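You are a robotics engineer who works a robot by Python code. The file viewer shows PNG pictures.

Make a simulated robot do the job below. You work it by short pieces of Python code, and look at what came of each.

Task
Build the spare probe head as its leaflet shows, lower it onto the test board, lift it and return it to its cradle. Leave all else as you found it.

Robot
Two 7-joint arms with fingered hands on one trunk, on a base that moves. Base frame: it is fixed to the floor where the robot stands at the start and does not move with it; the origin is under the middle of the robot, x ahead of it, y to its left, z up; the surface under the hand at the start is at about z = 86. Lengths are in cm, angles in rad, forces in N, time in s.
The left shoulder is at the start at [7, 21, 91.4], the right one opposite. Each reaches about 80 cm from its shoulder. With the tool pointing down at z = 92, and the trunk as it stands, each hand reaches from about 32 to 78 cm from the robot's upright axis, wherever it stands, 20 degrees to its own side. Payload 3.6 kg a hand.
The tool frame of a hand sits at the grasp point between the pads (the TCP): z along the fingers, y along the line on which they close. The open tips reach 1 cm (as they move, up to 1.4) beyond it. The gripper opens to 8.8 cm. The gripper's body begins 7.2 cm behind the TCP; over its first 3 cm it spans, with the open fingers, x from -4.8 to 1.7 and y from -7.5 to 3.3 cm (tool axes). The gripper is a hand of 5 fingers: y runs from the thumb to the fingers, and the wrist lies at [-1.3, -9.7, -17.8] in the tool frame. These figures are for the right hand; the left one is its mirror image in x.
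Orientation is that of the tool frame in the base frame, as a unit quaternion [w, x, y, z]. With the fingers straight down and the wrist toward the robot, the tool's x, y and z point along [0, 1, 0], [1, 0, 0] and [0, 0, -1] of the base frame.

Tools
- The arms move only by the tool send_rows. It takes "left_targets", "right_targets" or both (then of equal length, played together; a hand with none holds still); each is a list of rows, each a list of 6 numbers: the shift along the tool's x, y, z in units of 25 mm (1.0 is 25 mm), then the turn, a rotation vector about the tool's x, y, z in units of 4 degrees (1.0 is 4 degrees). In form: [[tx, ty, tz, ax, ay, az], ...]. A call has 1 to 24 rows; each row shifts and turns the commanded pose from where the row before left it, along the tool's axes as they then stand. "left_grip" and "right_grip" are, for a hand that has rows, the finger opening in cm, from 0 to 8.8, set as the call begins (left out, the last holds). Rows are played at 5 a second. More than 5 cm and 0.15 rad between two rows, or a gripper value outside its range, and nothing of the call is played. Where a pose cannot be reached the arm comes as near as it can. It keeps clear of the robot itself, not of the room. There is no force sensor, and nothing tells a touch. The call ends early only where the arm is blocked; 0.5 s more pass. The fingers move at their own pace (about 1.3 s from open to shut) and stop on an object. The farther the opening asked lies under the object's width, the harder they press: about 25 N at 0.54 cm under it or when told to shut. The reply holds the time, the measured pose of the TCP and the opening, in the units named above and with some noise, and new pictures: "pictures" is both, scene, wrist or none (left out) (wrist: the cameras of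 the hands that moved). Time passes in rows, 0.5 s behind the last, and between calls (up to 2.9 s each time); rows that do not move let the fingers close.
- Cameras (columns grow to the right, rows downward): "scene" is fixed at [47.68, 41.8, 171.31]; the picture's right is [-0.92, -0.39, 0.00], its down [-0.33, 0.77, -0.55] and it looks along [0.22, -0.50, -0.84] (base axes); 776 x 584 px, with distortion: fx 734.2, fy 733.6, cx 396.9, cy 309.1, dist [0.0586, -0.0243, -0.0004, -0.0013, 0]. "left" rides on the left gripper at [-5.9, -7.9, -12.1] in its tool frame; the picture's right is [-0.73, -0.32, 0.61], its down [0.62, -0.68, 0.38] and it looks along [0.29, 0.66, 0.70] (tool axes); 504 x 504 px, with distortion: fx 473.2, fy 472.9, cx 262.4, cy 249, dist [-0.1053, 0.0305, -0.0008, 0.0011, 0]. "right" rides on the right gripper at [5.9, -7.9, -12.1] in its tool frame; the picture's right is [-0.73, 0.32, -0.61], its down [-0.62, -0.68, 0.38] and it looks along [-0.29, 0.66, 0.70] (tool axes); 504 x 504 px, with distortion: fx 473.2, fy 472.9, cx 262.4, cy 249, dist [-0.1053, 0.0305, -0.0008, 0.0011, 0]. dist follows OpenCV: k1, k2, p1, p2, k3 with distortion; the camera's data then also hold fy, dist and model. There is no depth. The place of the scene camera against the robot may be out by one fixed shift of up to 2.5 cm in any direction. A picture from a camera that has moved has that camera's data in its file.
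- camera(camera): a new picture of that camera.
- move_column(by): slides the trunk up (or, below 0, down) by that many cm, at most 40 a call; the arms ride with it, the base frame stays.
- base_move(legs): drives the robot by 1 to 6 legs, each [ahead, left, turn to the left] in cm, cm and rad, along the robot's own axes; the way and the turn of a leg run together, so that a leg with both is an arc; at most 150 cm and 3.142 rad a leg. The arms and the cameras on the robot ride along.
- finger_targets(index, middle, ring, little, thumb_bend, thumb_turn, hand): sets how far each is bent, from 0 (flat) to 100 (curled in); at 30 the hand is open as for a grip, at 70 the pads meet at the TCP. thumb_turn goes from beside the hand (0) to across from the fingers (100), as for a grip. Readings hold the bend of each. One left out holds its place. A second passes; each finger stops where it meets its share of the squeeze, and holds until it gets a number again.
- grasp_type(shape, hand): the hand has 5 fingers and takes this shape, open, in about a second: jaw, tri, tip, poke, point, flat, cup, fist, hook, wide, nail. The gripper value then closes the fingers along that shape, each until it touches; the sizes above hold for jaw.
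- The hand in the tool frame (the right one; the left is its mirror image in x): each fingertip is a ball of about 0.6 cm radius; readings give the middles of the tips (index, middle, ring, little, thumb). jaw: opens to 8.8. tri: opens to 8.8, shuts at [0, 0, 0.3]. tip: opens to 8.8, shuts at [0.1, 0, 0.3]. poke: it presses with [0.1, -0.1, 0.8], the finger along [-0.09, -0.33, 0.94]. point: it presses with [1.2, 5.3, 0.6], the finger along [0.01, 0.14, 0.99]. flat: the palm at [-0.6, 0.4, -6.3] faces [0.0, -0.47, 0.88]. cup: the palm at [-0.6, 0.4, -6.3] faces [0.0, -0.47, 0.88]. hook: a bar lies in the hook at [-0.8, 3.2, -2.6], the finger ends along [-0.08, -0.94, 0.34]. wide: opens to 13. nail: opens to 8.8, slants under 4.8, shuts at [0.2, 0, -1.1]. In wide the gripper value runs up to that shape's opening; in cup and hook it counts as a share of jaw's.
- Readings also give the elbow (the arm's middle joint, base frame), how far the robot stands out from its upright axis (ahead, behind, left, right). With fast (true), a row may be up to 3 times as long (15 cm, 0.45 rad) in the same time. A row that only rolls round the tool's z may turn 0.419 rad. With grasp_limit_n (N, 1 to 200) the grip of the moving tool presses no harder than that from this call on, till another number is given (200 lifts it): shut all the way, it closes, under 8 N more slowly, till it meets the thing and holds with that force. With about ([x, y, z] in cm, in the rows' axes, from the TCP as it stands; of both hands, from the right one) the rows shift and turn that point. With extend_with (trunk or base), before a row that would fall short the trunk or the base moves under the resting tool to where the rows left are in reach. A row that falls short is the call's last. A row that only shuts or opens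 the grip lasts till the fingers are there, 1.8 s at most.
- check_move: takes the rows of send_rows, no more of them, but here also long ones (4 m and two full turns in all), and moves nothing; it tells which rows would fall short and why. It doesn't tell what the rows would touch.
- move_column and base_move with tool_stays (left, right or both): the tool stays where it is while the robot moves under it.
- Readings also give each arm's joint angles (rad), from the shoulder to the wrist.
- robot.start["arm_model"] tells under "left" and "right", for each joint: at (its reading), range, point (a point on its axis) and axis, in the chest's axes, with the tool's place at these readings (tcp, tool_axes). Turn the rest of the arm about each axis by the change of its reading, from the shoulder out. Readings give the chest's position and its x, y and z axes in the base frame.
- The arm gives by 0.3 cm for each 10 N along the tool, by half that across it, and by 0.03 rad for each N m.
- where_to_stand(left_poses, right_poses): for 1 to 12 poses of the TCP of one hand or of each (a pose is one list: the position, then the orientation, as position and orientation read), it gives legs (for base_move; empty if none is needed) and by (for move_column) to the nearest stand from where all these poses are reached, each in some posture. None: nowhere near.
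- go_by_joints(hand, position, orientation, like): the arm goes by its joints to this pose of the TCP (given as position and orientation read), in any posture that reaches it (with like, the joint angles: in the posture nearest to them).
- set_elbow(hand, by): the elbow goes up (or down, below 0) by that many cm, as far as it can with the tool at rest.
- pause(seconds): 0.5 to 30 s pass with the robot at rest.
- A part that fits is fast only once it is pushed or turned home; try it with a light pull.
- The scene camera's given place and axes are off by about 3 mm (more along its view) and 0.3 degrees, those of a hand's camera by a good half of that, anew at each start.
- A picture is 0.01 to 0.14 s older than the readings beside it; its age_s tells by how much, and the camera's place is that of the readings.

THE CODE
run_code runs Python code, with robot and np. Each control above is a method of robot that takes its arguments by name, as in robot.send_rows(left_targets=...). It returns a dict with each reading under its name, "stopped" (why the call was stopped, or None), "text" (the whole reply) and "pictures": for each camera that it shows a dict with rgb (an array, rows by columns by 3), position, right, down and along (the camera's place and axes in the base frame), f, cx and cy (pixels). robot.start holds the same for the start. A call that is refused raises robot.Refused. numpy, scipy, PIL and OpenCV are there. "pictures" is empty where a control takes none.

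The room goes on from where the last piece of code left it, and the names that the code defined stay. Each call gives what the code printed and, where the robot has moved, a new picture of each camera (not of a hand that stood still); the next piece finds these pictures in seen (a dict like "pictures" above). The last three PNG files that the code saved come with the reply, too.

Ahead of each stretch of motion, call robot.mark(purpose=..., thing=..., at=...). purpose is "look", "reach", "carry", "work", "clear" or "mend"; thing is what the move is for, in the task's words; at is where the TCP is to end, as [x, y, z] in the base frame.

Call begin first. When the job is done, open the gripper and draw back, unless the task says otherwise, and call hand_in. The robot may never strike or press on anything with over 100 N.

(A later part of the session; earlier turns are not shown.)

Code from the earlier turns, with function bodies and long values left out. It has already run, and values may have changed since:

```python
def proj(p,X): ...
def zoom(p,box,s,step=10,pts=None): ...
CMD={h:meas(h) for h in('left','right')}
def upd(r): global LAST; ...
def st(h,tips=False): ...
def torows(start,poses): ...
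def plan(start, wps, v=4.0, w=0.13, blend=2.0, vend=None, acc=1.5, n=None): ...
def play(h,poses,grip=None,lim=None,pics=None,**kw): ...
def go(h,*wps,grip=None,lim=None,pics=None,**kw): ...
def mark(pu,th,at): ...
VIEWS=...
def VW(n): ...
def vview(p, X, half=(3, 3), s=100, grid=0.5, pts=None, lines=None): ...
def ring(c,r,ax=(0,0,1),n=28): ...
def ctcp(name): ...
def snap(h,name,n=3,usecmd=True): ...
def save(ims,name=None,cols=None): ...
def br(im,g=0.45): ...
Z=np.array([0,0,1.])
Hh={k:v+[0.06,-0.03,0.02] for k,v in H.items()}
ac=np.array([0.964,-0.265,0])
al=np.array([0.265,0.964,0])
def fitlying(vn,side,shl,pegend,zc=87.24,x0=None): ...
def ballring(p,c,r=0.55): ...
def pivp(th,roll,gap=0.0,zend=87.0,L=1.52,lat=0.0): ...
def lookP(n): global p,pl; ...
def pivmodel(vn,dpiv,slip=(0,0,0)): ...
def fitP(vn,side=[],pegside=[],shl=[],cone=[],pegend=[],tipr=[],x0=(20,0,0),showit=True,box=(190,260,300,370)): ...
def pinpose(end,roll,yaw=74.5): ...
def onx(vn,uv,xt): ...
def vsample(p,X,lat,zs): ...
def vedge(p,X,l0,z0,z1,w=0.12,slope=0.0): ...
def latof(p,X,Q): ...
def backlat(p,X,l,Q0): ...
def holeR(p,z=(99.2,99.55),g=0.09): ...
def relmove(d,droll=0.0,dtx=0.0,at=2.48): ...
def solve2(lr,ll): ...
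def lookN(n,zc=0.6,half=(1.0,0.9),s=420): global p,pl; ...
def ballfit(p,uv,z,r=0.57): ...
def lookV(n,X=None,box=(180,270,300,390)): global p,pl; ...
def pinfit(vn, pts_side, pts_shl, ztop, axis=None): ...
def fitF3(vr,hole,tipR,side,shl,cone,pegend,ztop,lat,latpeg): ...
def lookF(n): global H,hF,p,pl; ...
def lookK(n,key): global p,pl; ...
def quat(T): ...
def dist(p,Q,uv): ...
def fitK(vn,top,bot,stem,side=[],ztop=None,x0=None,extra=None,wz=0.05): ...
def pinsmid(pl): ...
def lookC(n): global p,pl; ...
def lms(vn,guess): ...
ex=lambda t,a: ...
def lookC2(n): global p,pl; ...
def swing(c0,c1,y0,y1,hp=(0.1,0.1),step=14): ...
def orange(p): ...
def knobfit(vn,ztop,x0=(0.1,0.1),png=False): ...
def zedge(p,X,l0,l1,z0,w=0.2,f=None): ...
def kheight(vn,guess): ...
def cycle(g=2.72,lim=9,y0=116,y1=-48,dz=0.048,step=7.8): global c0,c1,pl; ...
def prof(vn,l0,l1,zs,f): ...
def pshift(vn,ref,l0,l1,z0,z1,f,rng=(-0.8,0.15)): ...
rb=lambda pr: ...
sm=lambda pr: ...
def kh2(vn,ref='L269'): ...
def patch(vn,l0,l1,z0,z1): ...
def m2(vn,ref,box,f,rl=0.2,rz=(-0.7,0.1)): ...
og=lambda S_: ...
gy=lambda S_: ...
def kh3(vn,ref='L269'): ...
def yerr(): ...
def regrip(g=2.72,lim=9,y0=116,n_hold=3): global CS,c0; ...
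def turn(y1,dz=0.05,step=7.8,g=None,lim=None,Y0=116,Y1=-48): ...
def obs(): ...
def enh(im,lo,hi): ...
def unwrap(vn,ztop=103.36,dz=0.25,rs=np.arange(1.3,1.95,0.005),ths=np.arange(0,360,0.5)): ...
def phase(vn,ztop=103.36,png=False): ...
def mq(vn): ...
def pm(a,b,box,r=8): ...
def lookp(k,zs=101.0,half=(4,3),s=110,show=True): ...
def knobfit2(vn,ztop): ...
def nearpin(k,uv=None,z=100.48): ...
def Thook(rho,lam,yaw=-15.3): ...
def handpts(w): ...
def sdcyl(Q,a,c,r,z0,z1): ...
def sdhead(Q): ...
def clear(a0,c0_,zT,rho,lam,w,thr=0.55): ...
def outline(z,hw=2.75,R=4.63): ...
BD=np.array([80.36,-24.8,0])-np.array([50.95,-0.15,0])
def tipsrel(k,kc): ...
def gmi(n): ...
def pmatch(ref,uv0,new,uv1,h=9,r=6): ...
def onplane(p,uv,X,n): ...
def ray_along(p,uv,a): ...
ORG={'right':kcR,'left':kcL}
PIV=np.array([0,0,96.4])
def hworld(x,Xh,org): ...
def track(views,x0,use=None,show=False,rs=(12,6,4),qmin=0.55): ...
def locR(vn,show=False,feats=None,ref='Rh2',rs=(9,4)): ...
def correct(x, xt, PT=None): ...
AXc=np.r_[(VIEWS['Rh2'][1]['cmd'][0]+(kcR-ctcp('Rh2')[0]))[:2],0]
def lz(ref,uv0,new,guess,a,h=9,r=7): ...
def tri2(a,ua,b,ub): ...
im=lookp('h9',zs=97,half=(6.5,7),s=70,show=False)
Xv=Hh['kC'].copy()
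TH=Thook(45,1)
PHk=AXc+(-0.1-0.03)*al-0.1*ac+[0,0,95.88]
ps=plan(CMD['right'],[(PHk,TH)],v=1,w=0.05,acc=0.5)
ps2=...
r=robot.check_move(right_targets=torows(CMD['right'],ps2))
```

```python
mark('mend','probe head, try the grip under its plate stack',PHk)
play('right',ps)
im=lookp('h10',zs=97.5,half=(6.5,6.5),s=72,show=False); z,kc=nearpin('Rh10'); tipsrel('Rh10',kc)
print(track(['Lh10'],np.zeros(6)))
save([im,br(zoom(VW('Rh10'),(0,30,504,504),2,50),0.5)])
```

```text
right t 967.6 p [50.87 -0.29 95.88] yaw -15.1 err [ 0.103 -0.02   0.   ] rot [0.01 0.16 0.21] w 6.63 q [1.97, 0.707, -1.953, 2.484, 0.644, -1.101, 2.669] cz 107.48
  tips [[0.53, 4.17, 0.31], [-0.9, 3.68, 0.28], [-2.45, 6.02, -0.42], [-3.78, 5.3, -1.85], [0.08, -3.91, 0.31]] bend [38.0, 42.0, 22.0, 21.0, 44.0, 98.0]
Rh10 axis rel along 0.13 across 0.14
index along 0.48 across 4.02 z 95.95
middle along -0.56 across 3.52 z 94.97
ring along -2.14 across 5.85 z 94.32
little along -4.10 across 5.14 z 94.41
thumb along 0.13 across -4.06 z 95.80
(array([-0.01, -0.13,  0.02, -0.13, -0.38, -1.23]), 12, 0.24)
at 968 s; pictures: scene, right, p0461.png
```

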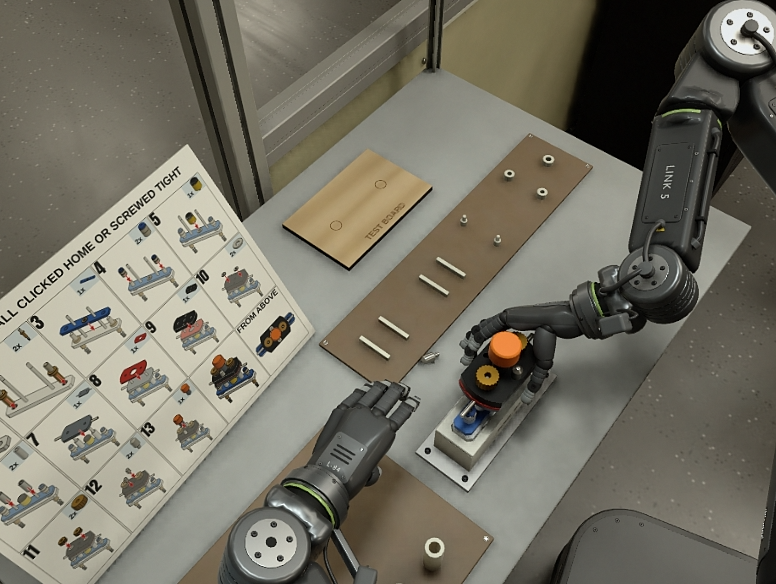

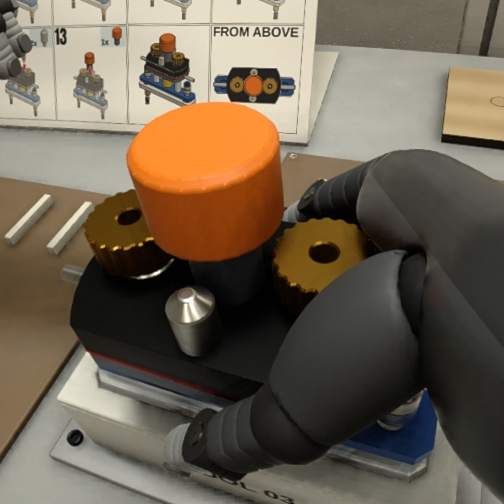

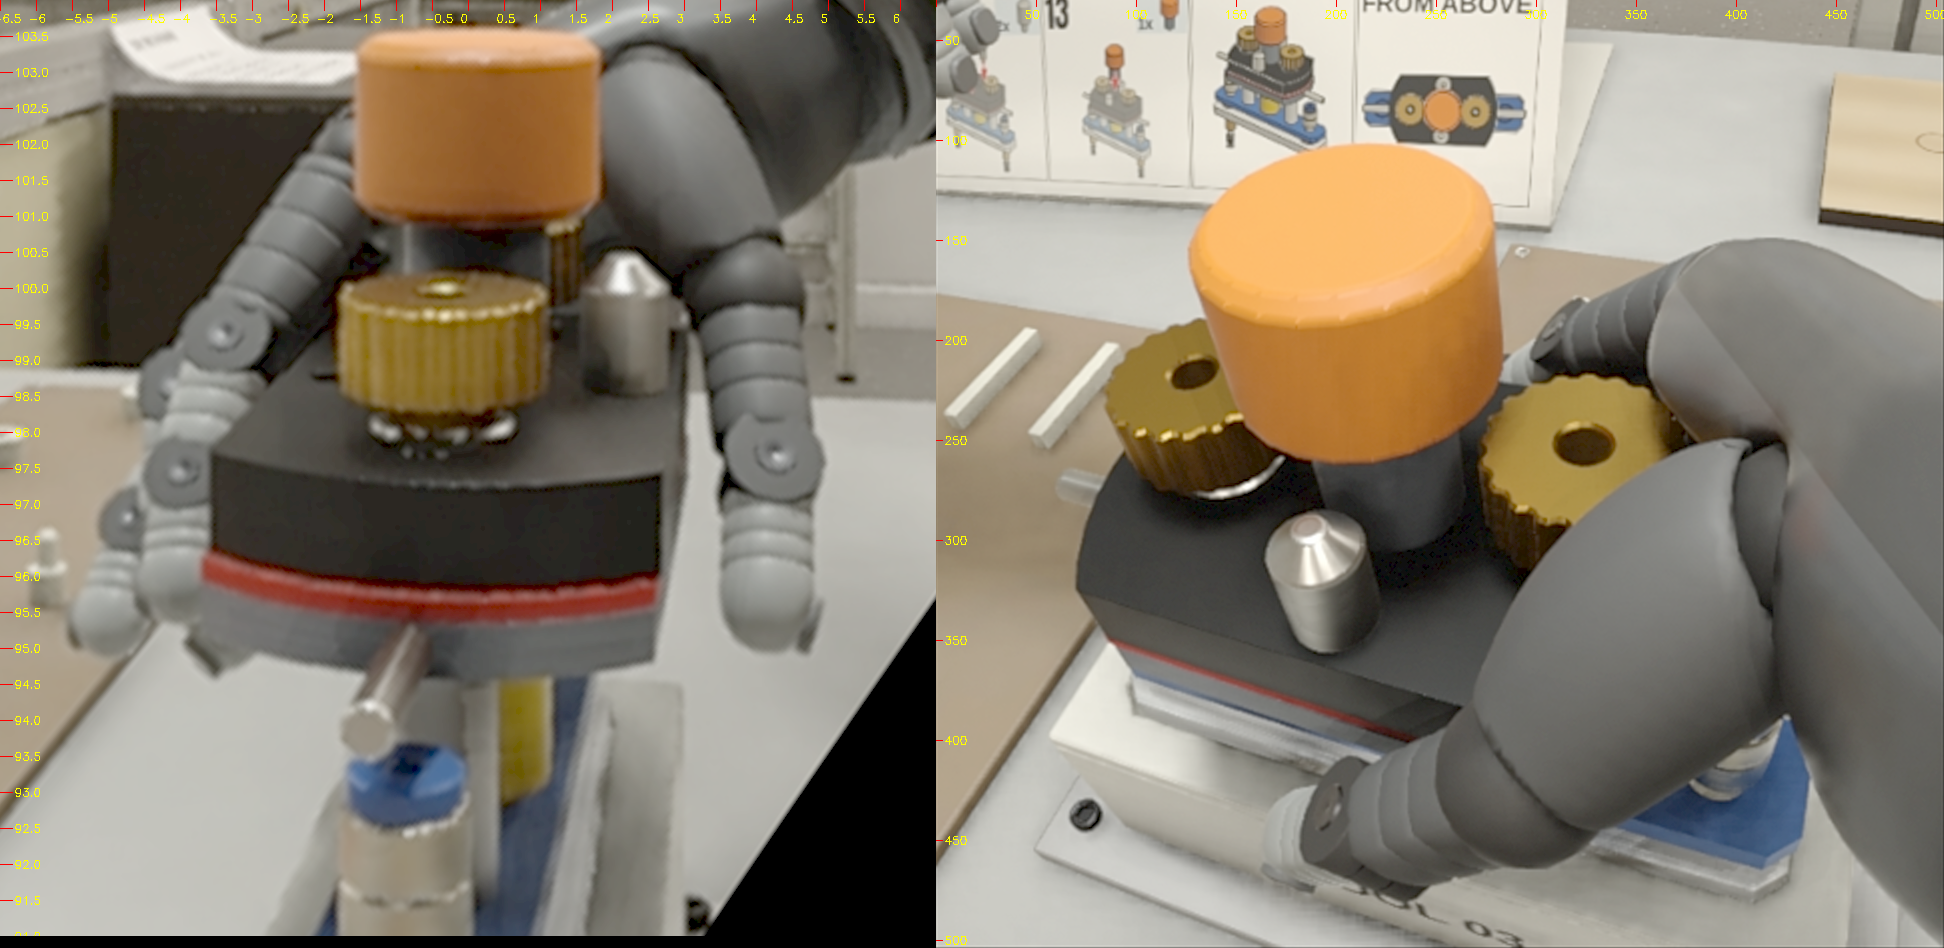

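```python
PHk=CMD['right'][0]+0.12*ac-0.05*al+[0,0,-0.17]
mark('mend','probe head, try the grip under its plate stack',PHk)
play('right',[(PHk,TH)]*1)
r=upd(robot.finger_targets(index=57,middle=58,thumb_bend=58,hand='right')); print(r['time'],r['right_bend'],r['right_fingertips'])
im=lookp('h11',zs=96.5,half=(6.5,7.5),s=65,show=False)
print(track(['Lh11'],[0,-0.1,0.15,0,1,-1]))
save([im,br(zoom(VW('Rh11'),(0,30,504,504),2,50),0.5)])
```

```text
969.8 [51.0, 56.0, 22.0, 21.0, 46.0, 97.0] [[0.46, 2.63, 0.36], [-0.87, 2.04, 0.37], [-2.45, 6.02, -0.42], [-3.78, 5.3, -1.85], [0.31, -2.78, 0.33]]
right t 969.8 p [50.85 -0.26 95.82] yaw -14.9 err [-0.02  0.09  0.11] rot [-0.86  0.8   0.43] w 3.91 q [1.981, 0.703, -1.955, 2.477, 0.674, -1.094, 2.649] cz 107.49
  tips [[0.46, 2.63, 0.36], [-0.87, 2.04, 0.37], [-2.45, 6.02, -0.42], [-3.78, 5.3, -1.85], [0.31, -2.78, 0.33]] bend [51.0, 56.0, 22.0, 21.0, 46.0, 97.0]
(array([-0.13, -0.03,  0.02,  0.4 , -0.31, -0.97]), 14, 0.35)
at 971 s; pictures: scene, right, p0462.png
```

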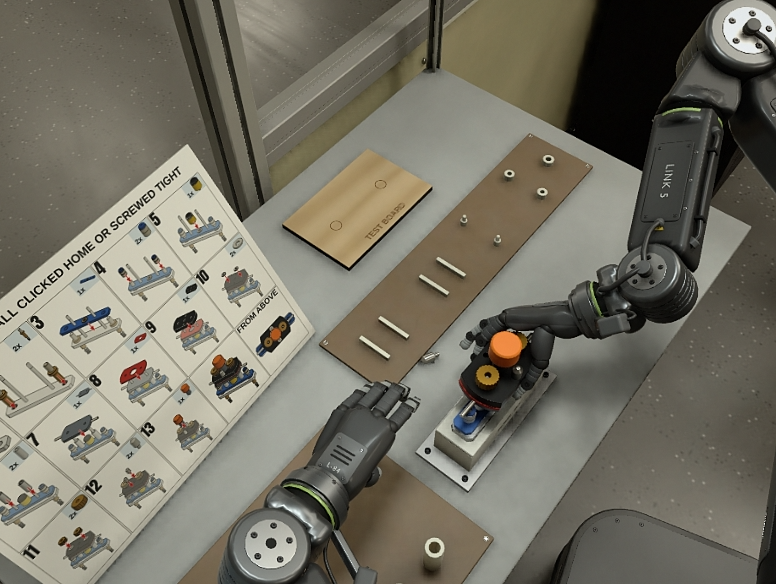

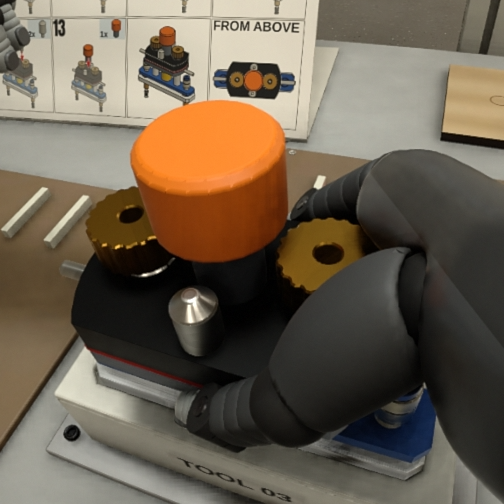

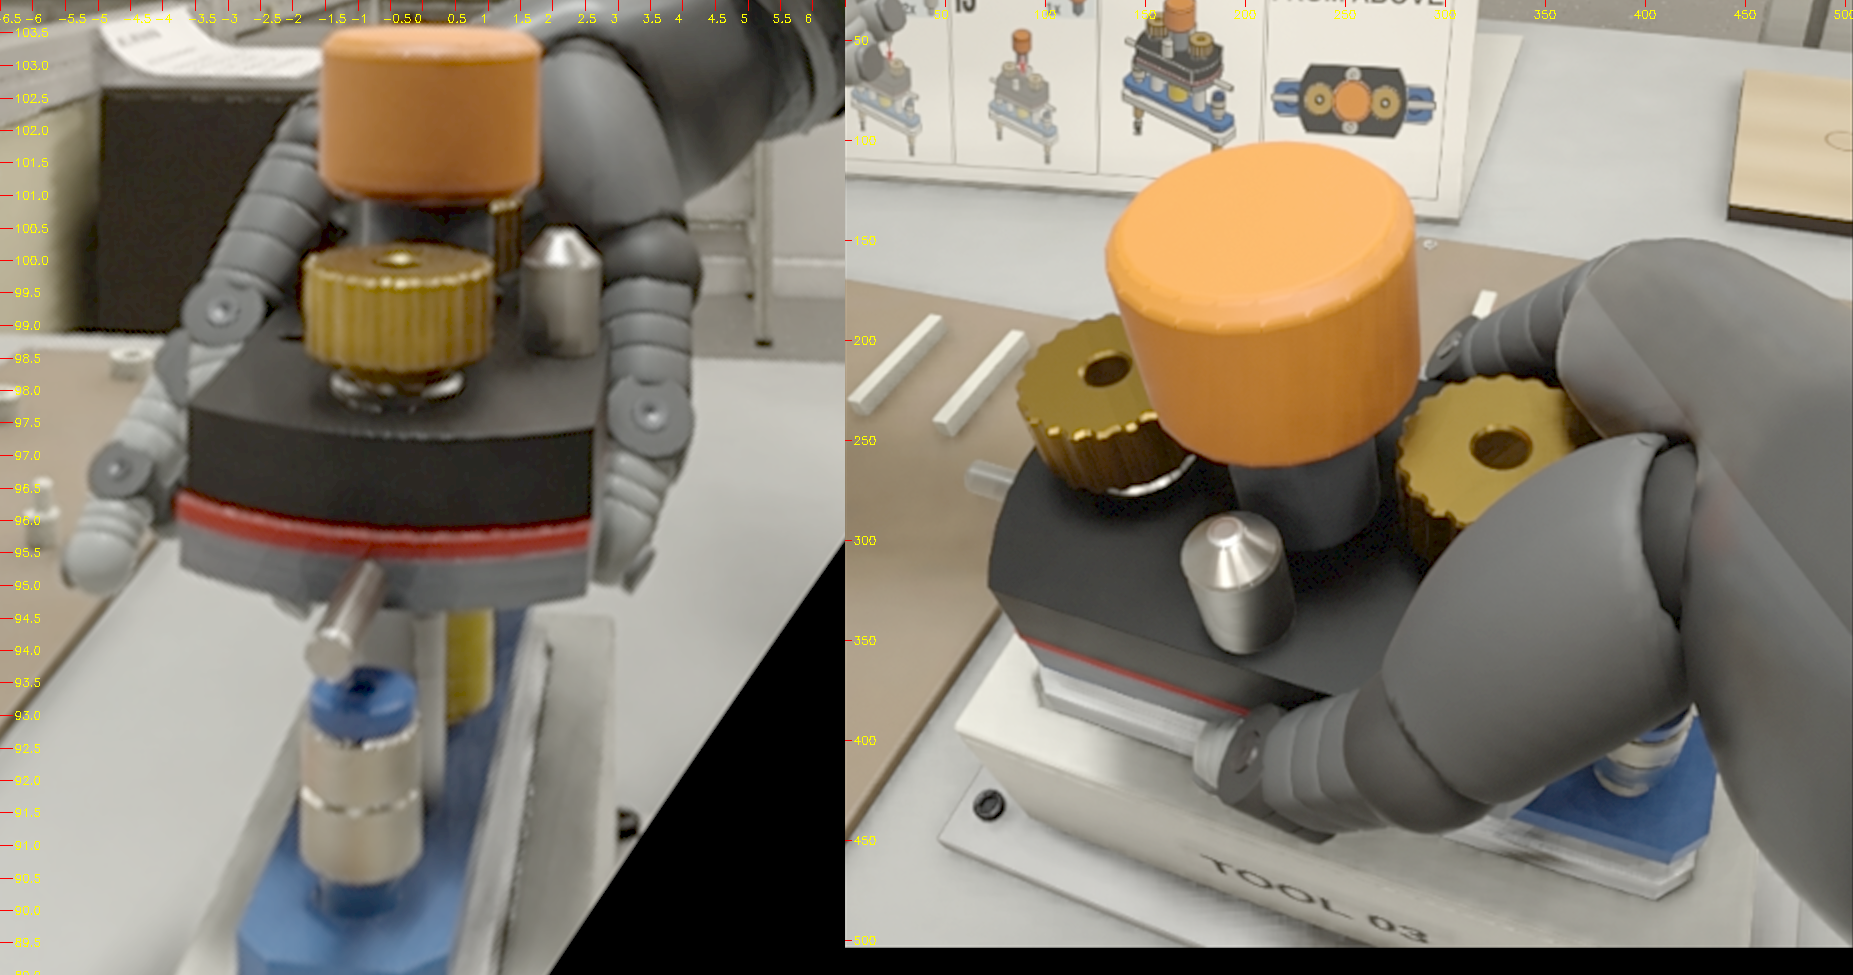

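```python
import inspect
im=lookp('n0',zs=99,half=(5,4.5),s=90,show=False)
snap('scene','Sn0',4)
save([im]); 
import PIL.Image as I
I.fromarray(VW('Rn0')['rgb']).resize((1008,1008),I.BICUBIC).save('r_.png')
I.fromarray(VW('Sn0')['rgb']).resize((1552,1168),I.BICUBIC).save('s_.png')
```

```text
right t 969.8 p [50.85 -0.26 95.82] yaw -14.9 err [-0.02  0.09  0.11] rot [-0.86  0.8   0.43] w 3.91 q [1.981, 0.703, -1.955, 2.477, 0.674, -1.094, 2.649] cz 107.49
  tips [[0.46, 2.63, 0.36], [-0.87, 2.04, 0.37], [-2.45, 6.02, -0.42], [-3.78, 5.3, -1.85], [0.31, -2.78, 0.33]] bend [51.0, 56.0, 22.0, 21.0, 46.0, 97.0]
at 976 s; pictures: p0463.png, r_.png, s_.png
```

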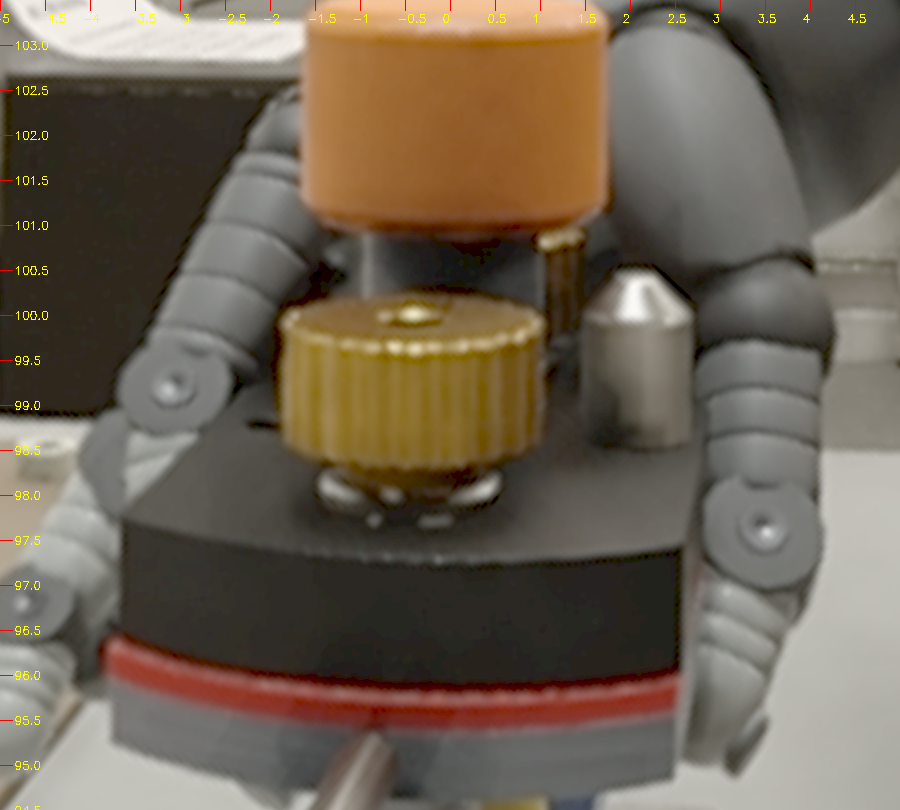

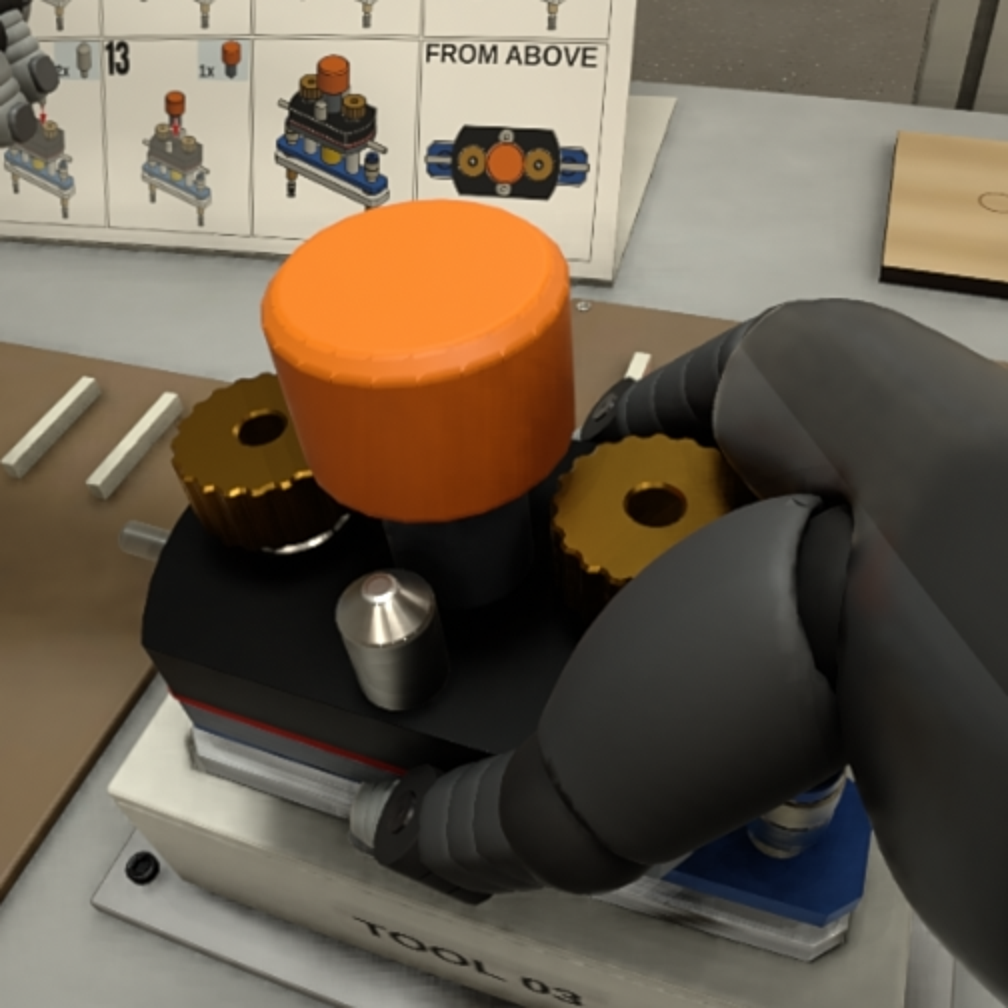

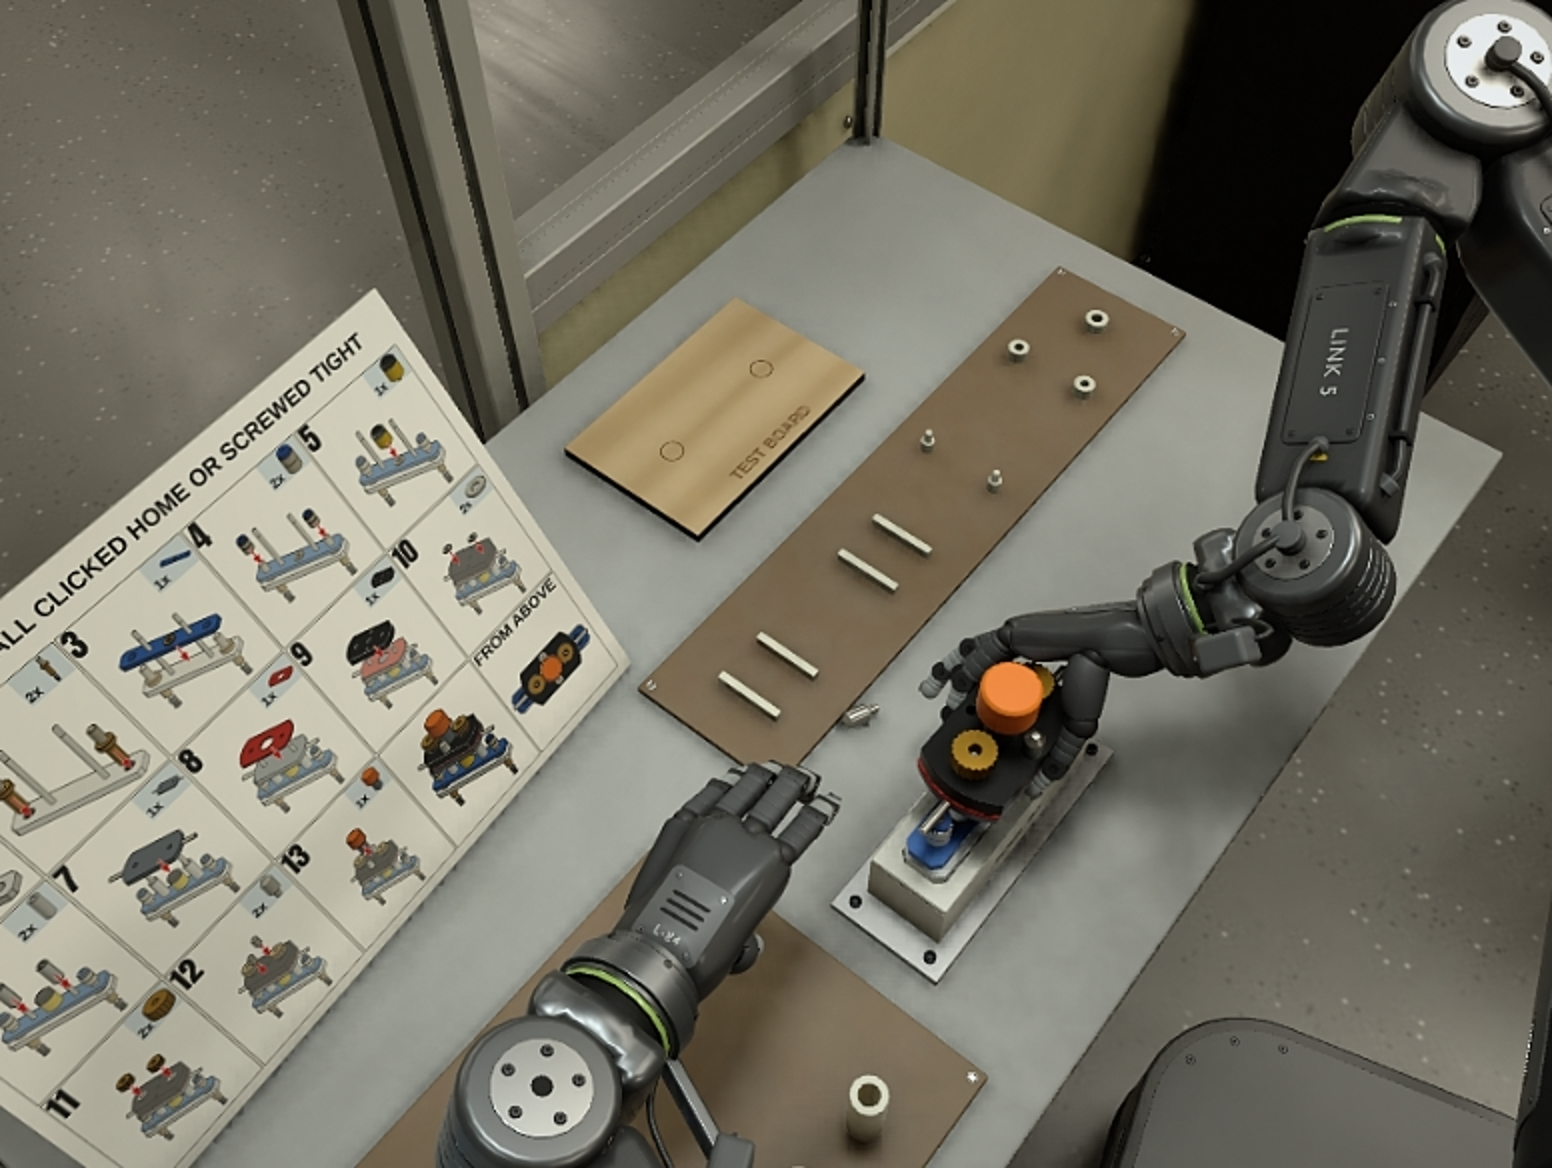

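```python
P0,T0=CMD['right']
mark('mend','probe head',P0+Z*1.3)
upd(robot.finger_targets(hand='right',index=59,middle=60,thumb_bend=61))
st('right',True)
im0=lookp('n1',zs=99,half=(5,4.5),s=90,show=False)
print(track(['Ln1'],[0,0,0,0,0,0]), track(['Ln1','Rn1'],[0,0,0,0,0,0]))
save([im0])
```

```text
right t 977.5 p [50.87 -0.47 95.77] yaw -15.0 err [ 0.   -0.12  0.06] rot [-1.19  1.06  0.35] w 3.9 q [1.986, 0.703, -1.955, 2.473, 0.684, -1.093, 2.642] cz 107.49
  tips [[0.45, 2.67, 0.4], [-0.98, 1.8, 0.41], [-2.45, 6.02, -0.42], [-3.78, 5.3, -1.85], [0.26, -2.84, 0.23]] bend [50.0, 58.0, 22.0, 21.0, 45.0, 97.0]
right t 977.5 p [50.87 -0.47 95.77] yaw -15.0 err [ 0.   -0.12  0.06] rot [-1.19  1.06  0.35] w 3.9 q [1.986, 0.703, -1.955, 2.473, 0.684, -1.093, 2.642] cz 107.49
  tips [[0.45, 2.67, 0.4], [-0.98, 1.8, 0.41], [-2.45, 6.02, -0.42], [-3.78, 5.3, -1.85], [0.26, -2.84, 0.23]] bend [50.0, 58.0, 22.0, 21.0, 45.0, 97.0]
(array([-0.04,  0.01, -0.03,  0.28, -0.32, -1.27]), 13, 0.36) (array([ 0.07,  0.07, -0.  ,  0.25,  0.14, -0.64]), 24, 1.28)
at 979 s; pictures: scene, p0464.png
```

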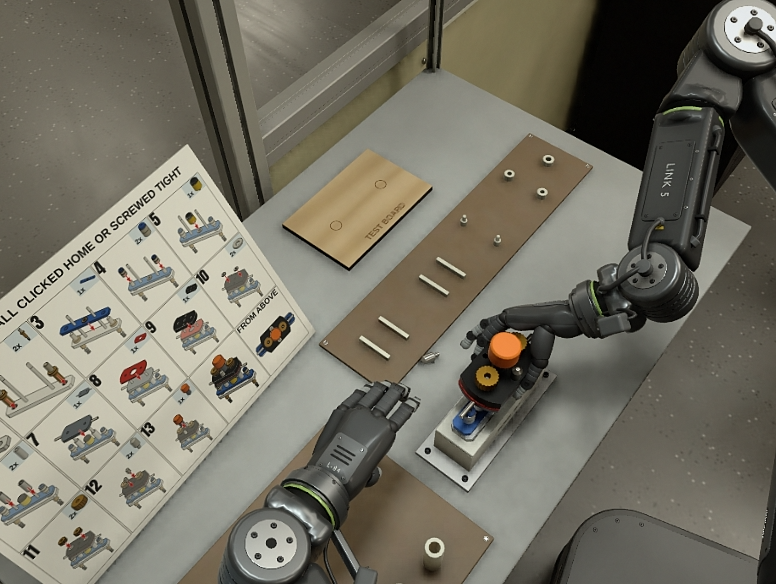

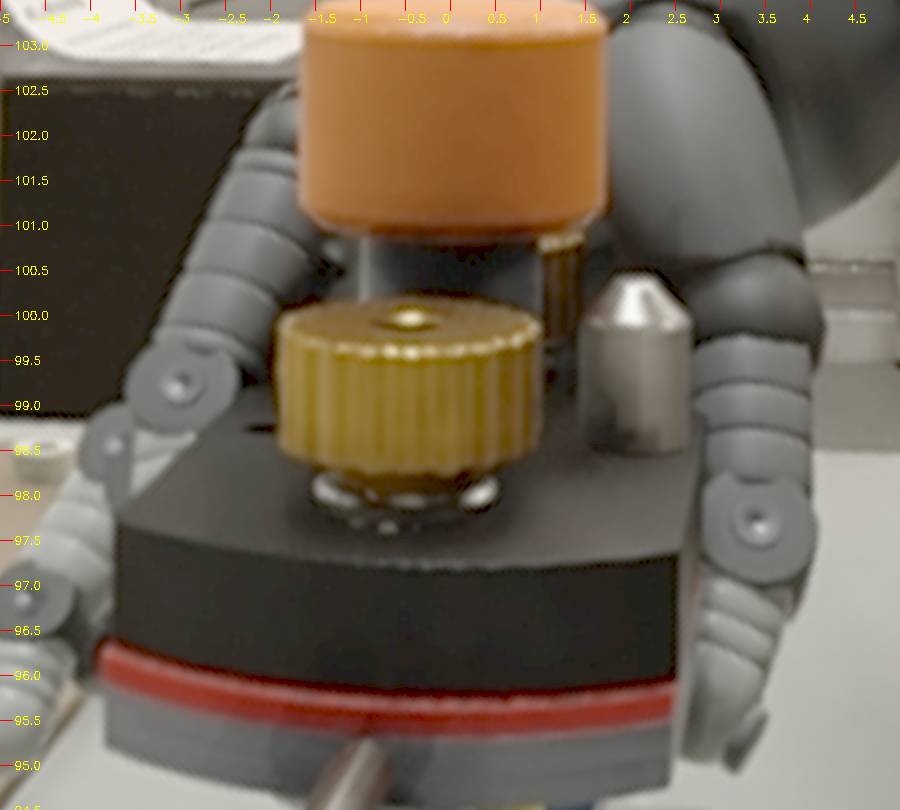

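```python
mark('mend','probe head',P0+Z*1.3)
go('right',(P0+Z*1.3,T0),v=0.3)
im0=lookp('n2',zs=99,half=(5,4.5),s=90,show=False)
print(track(['Ln2'],[0,0,1.0,0,0,0],rs=(20,12,6,4),show=True), track(['Ln2','Rn2'],[0,0,1,0,0,0]))
save([im0])
```

```text
right t 981.0 p [50.99 -0.37 96.83] yaw -15.1 err [ 0.12 -0.02 -0.18] rot [-0.45  0.58  0.19] w 3.83 q [1.997, 0.716, -1.932, 2.48, 0.7, -1.094, 2.642] cz 107.48
  tips [[0.56, 2.61, 0.49], [-0.98, 1.8, 0.41], [-2.45, 6.02, -0.42], [-3.78, 5.3, -1.85], [0.17, -2.75, 0.25]] bend [50.0, 58.0, 22.0, 21.0, 45.0, 98.0]
[('l0', 0.61, 0.2), ('l4', 0.74, 1.6), ('l5', 0.62, 0.5), ('l6', 0.86, 3.3), ('l9', 0.64, 0.4), ('l11', 0.59, 1.6), ('l13', 0.62, 0.3), ('l14', 0.77, 0.3)]
(array([-0.97,  0.02,  1.08, -0.34,  5.86, -0.92]), 8, 0.45) (array([-0.1 , -0.41,  1.08, -3.96,  1.61,  2.05]), 5, 0.37)
at 982 s; pictures: scene, right, p0465.png
```

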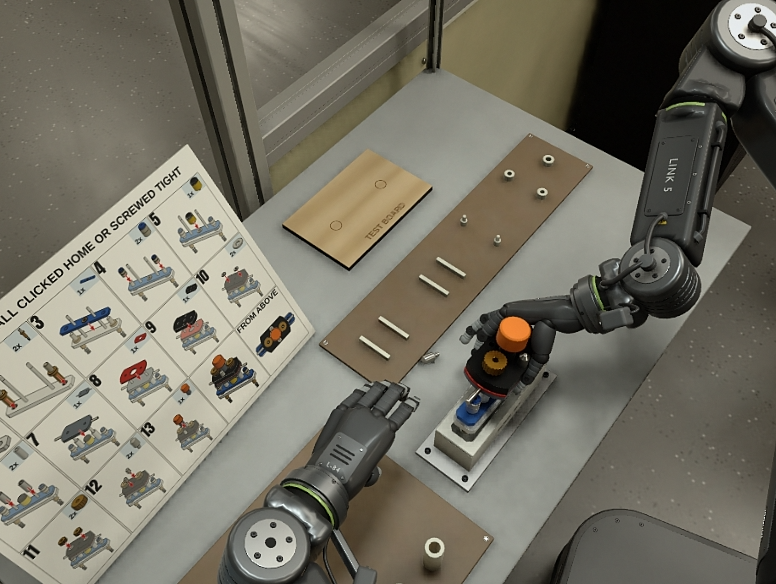

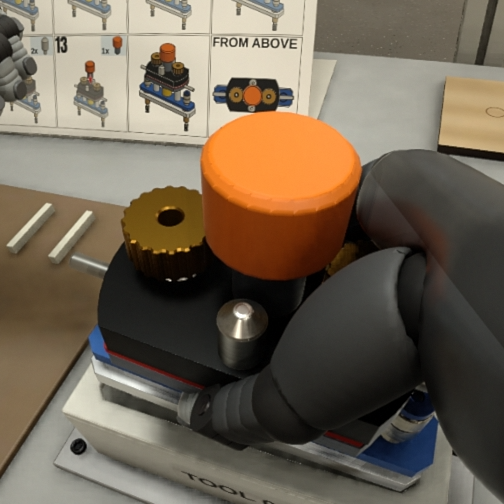

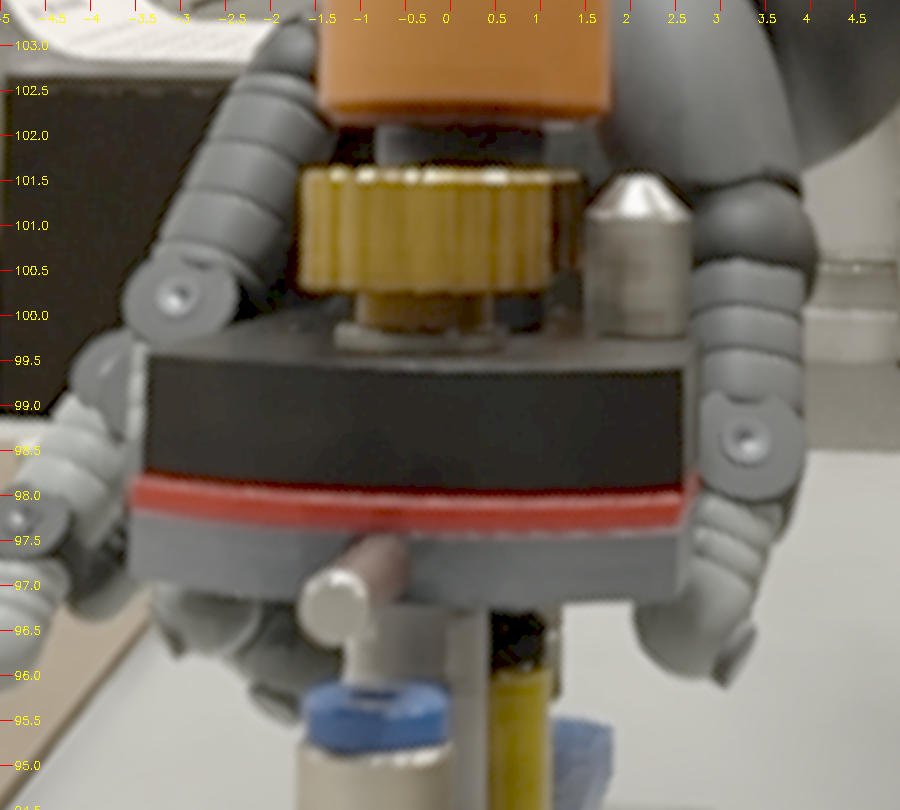

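```python
print(PIV,ORG,AXc)
snap('scene','Sn2',8)
save([zoom(VW('Sn2'),(410,290,590,500),5,20), zoom(VW('Sn0'),(410,290,590,500),5,20)])
save([br(zoom(VW('Rn2'),(40,80,504,504),2.5,20),0.6)])
save([br(zoom(VW('Ln2'),(0,0,504,504),2.5,20),0.6)])
```

```text
[ 0.   0.  96.4] {'right': array([50.924, -0.286,  0.   ]), 'left': array([51.038, -0.002,  0.   ])} [50.898 -0.171  0.   ]
at 986 s; pictures: p0466.png, p0467.png, p0468.png
```

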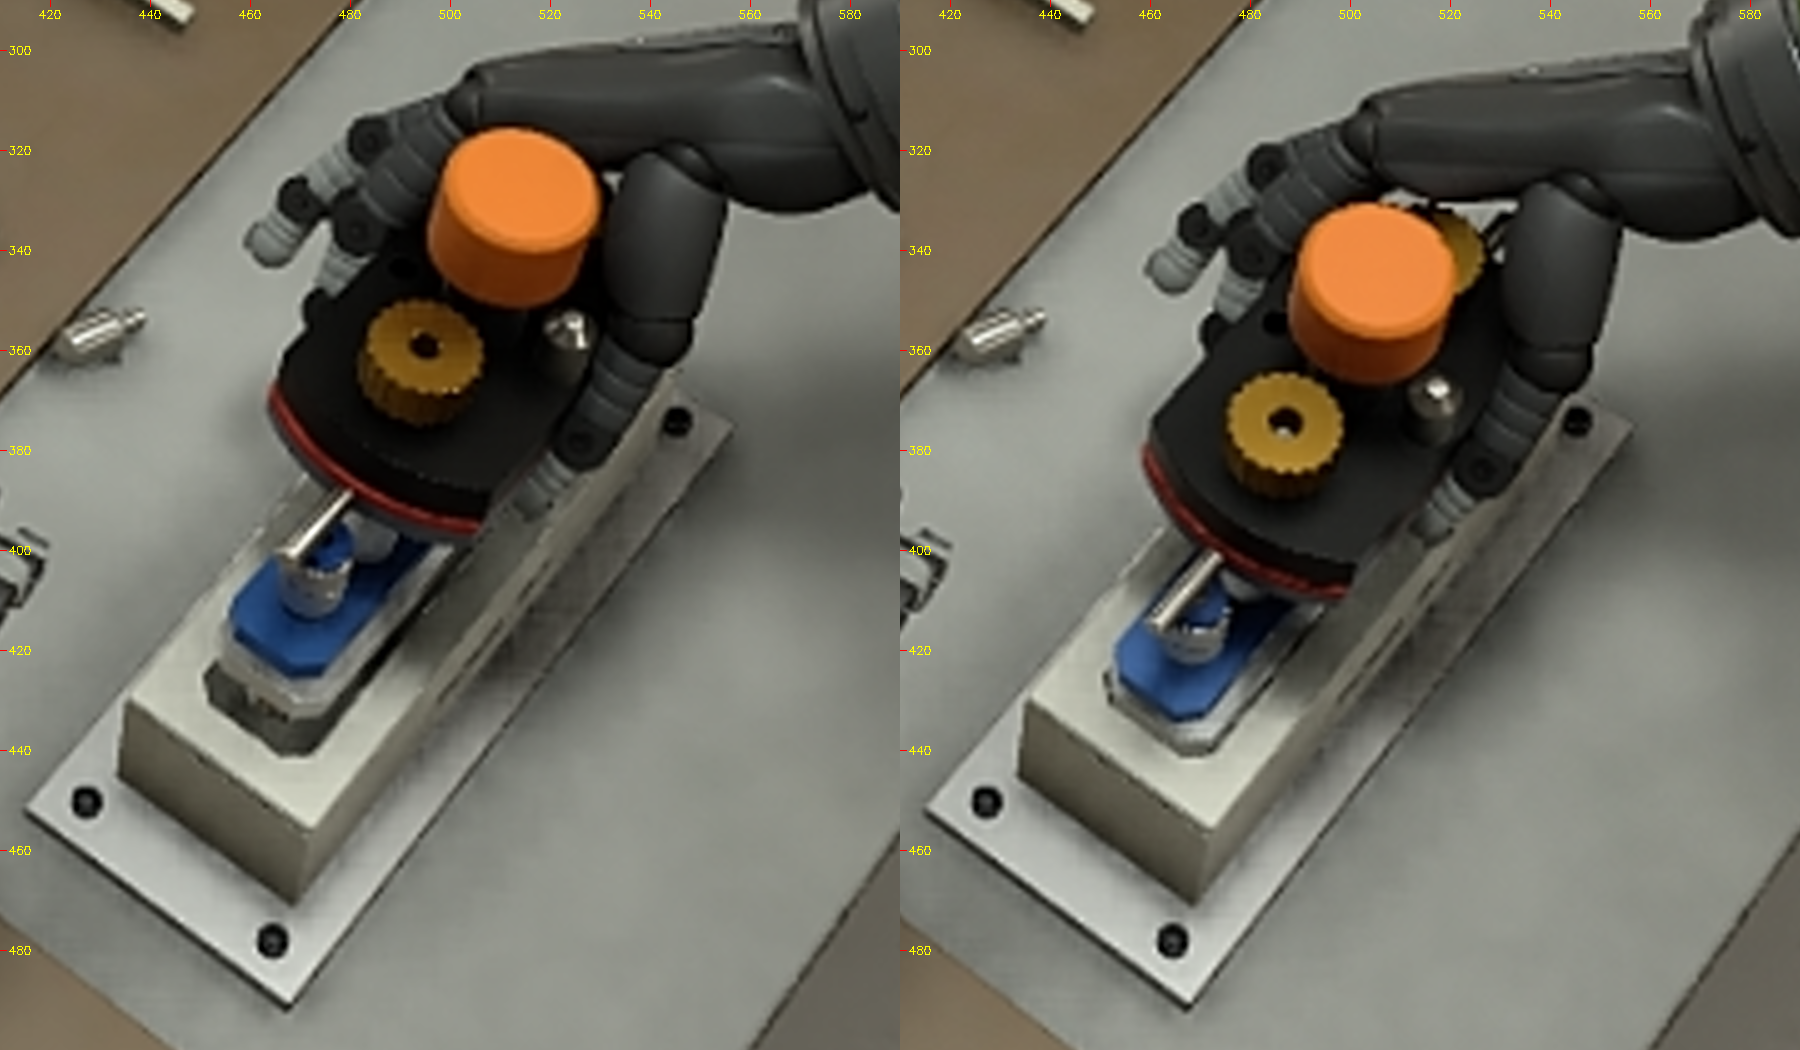

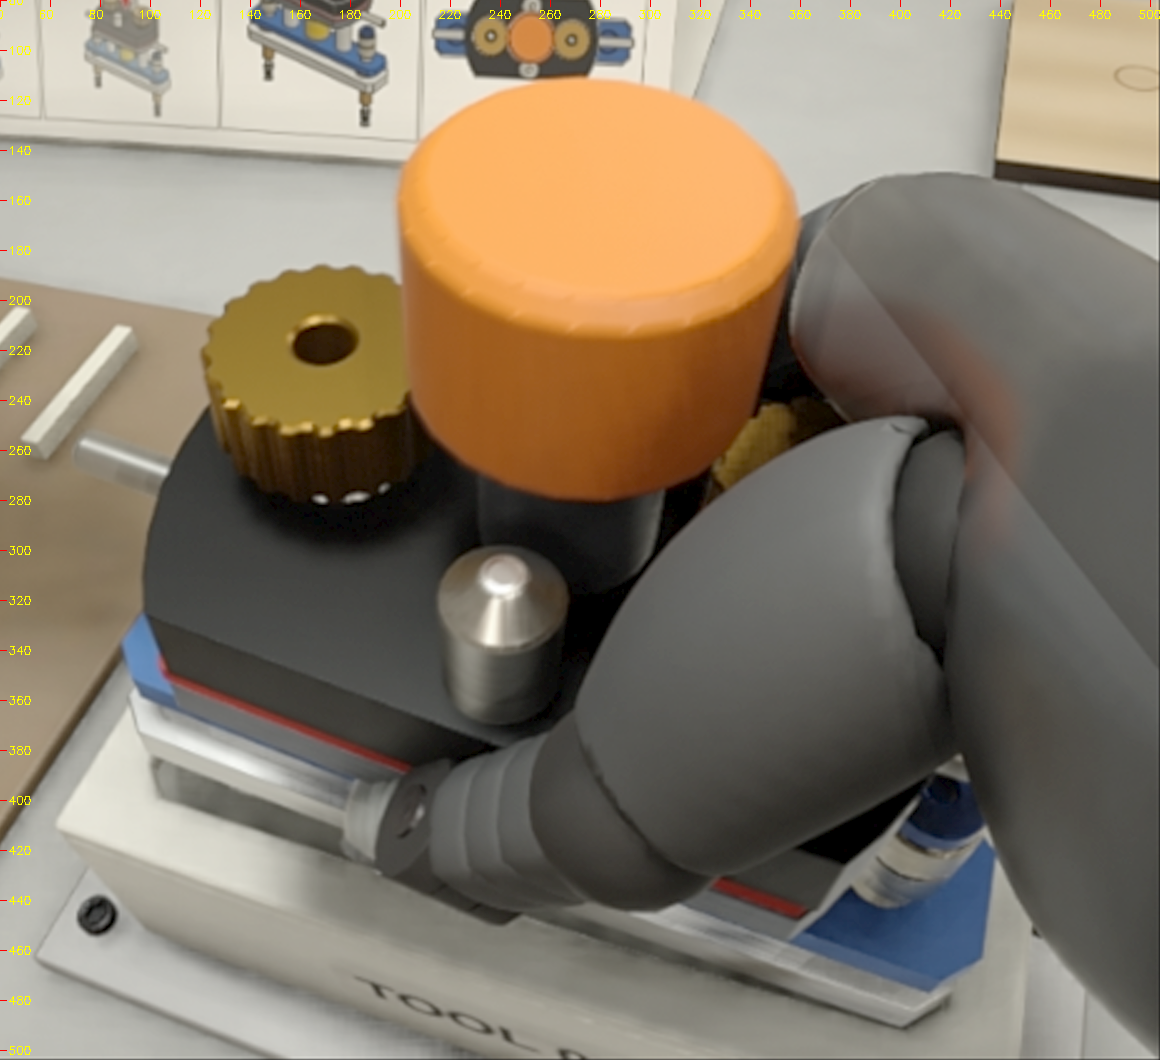

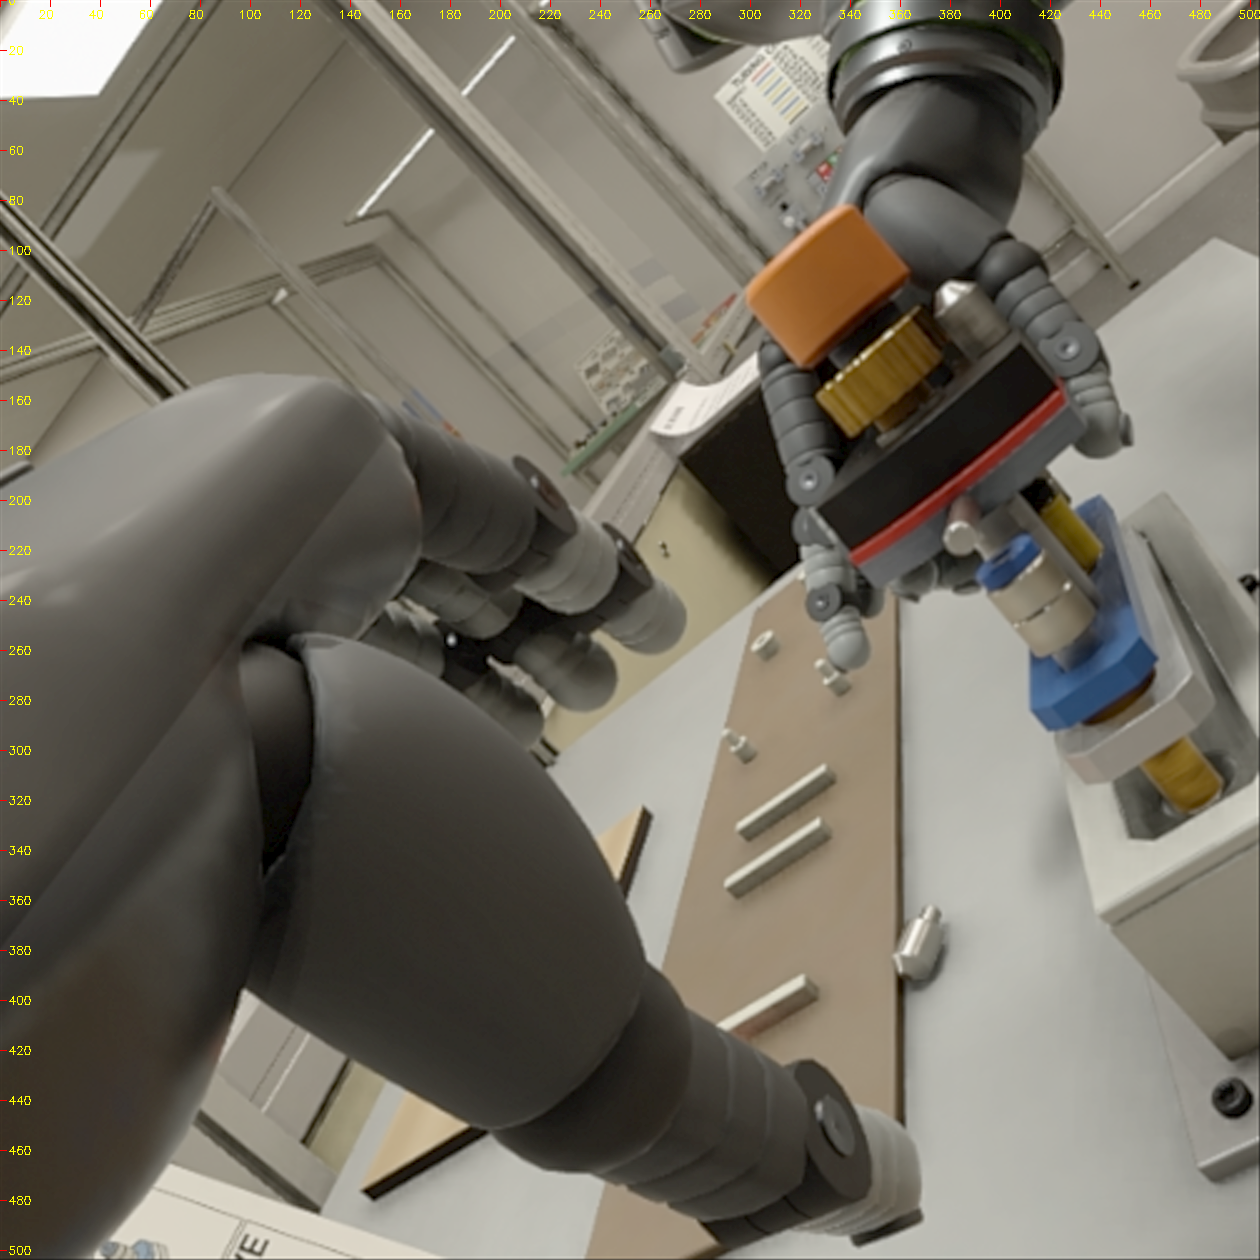

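```python
HP={'nut':(2.8,0,100.44),'apex':(0,-2.05,100.55),'knob':(0,0,103.36),'spin':(6.95,0,96.75),'redL':(3.75,-2.72,97.25),'redR':(-3.75,-2.72,97.25)}
def ov(vn,x,box=(40,80,504,504),s=2.5,g=0.6):
    p=VW(vn); h=VIEWS[vn][0]; o=ORG.get(h,ORG['right'])
    Q=[np.array(list(HP.values())),ring(np.array([0,0,103.19]),1.7,n=24),ring(np.array([2.8,0,100.44]),1.27,n=16),ring(np.array([-2.8,0,100.44]),1.27,n=16),ring(np.array([0,-2.05,98.62]),0.6,n=12)]
    return br(zoom(p,box,s,20,pts=proj(p,hworld(np.array(x,float),np.vstack(Q),o))),g)
save([ov('Rn1',[0,0,0,0,0,-1])])
save([ov('Rn2',[-0.8,0,1.08,0,7,-1])])
print(ctcp('Rn1')[0],ctcp('Rn2')[0])
```

```text
[50.846 -0.38  95.802] [50.939 -0.372 96.864]
at 986 s; pictures: p0469.png, p0470.png
```

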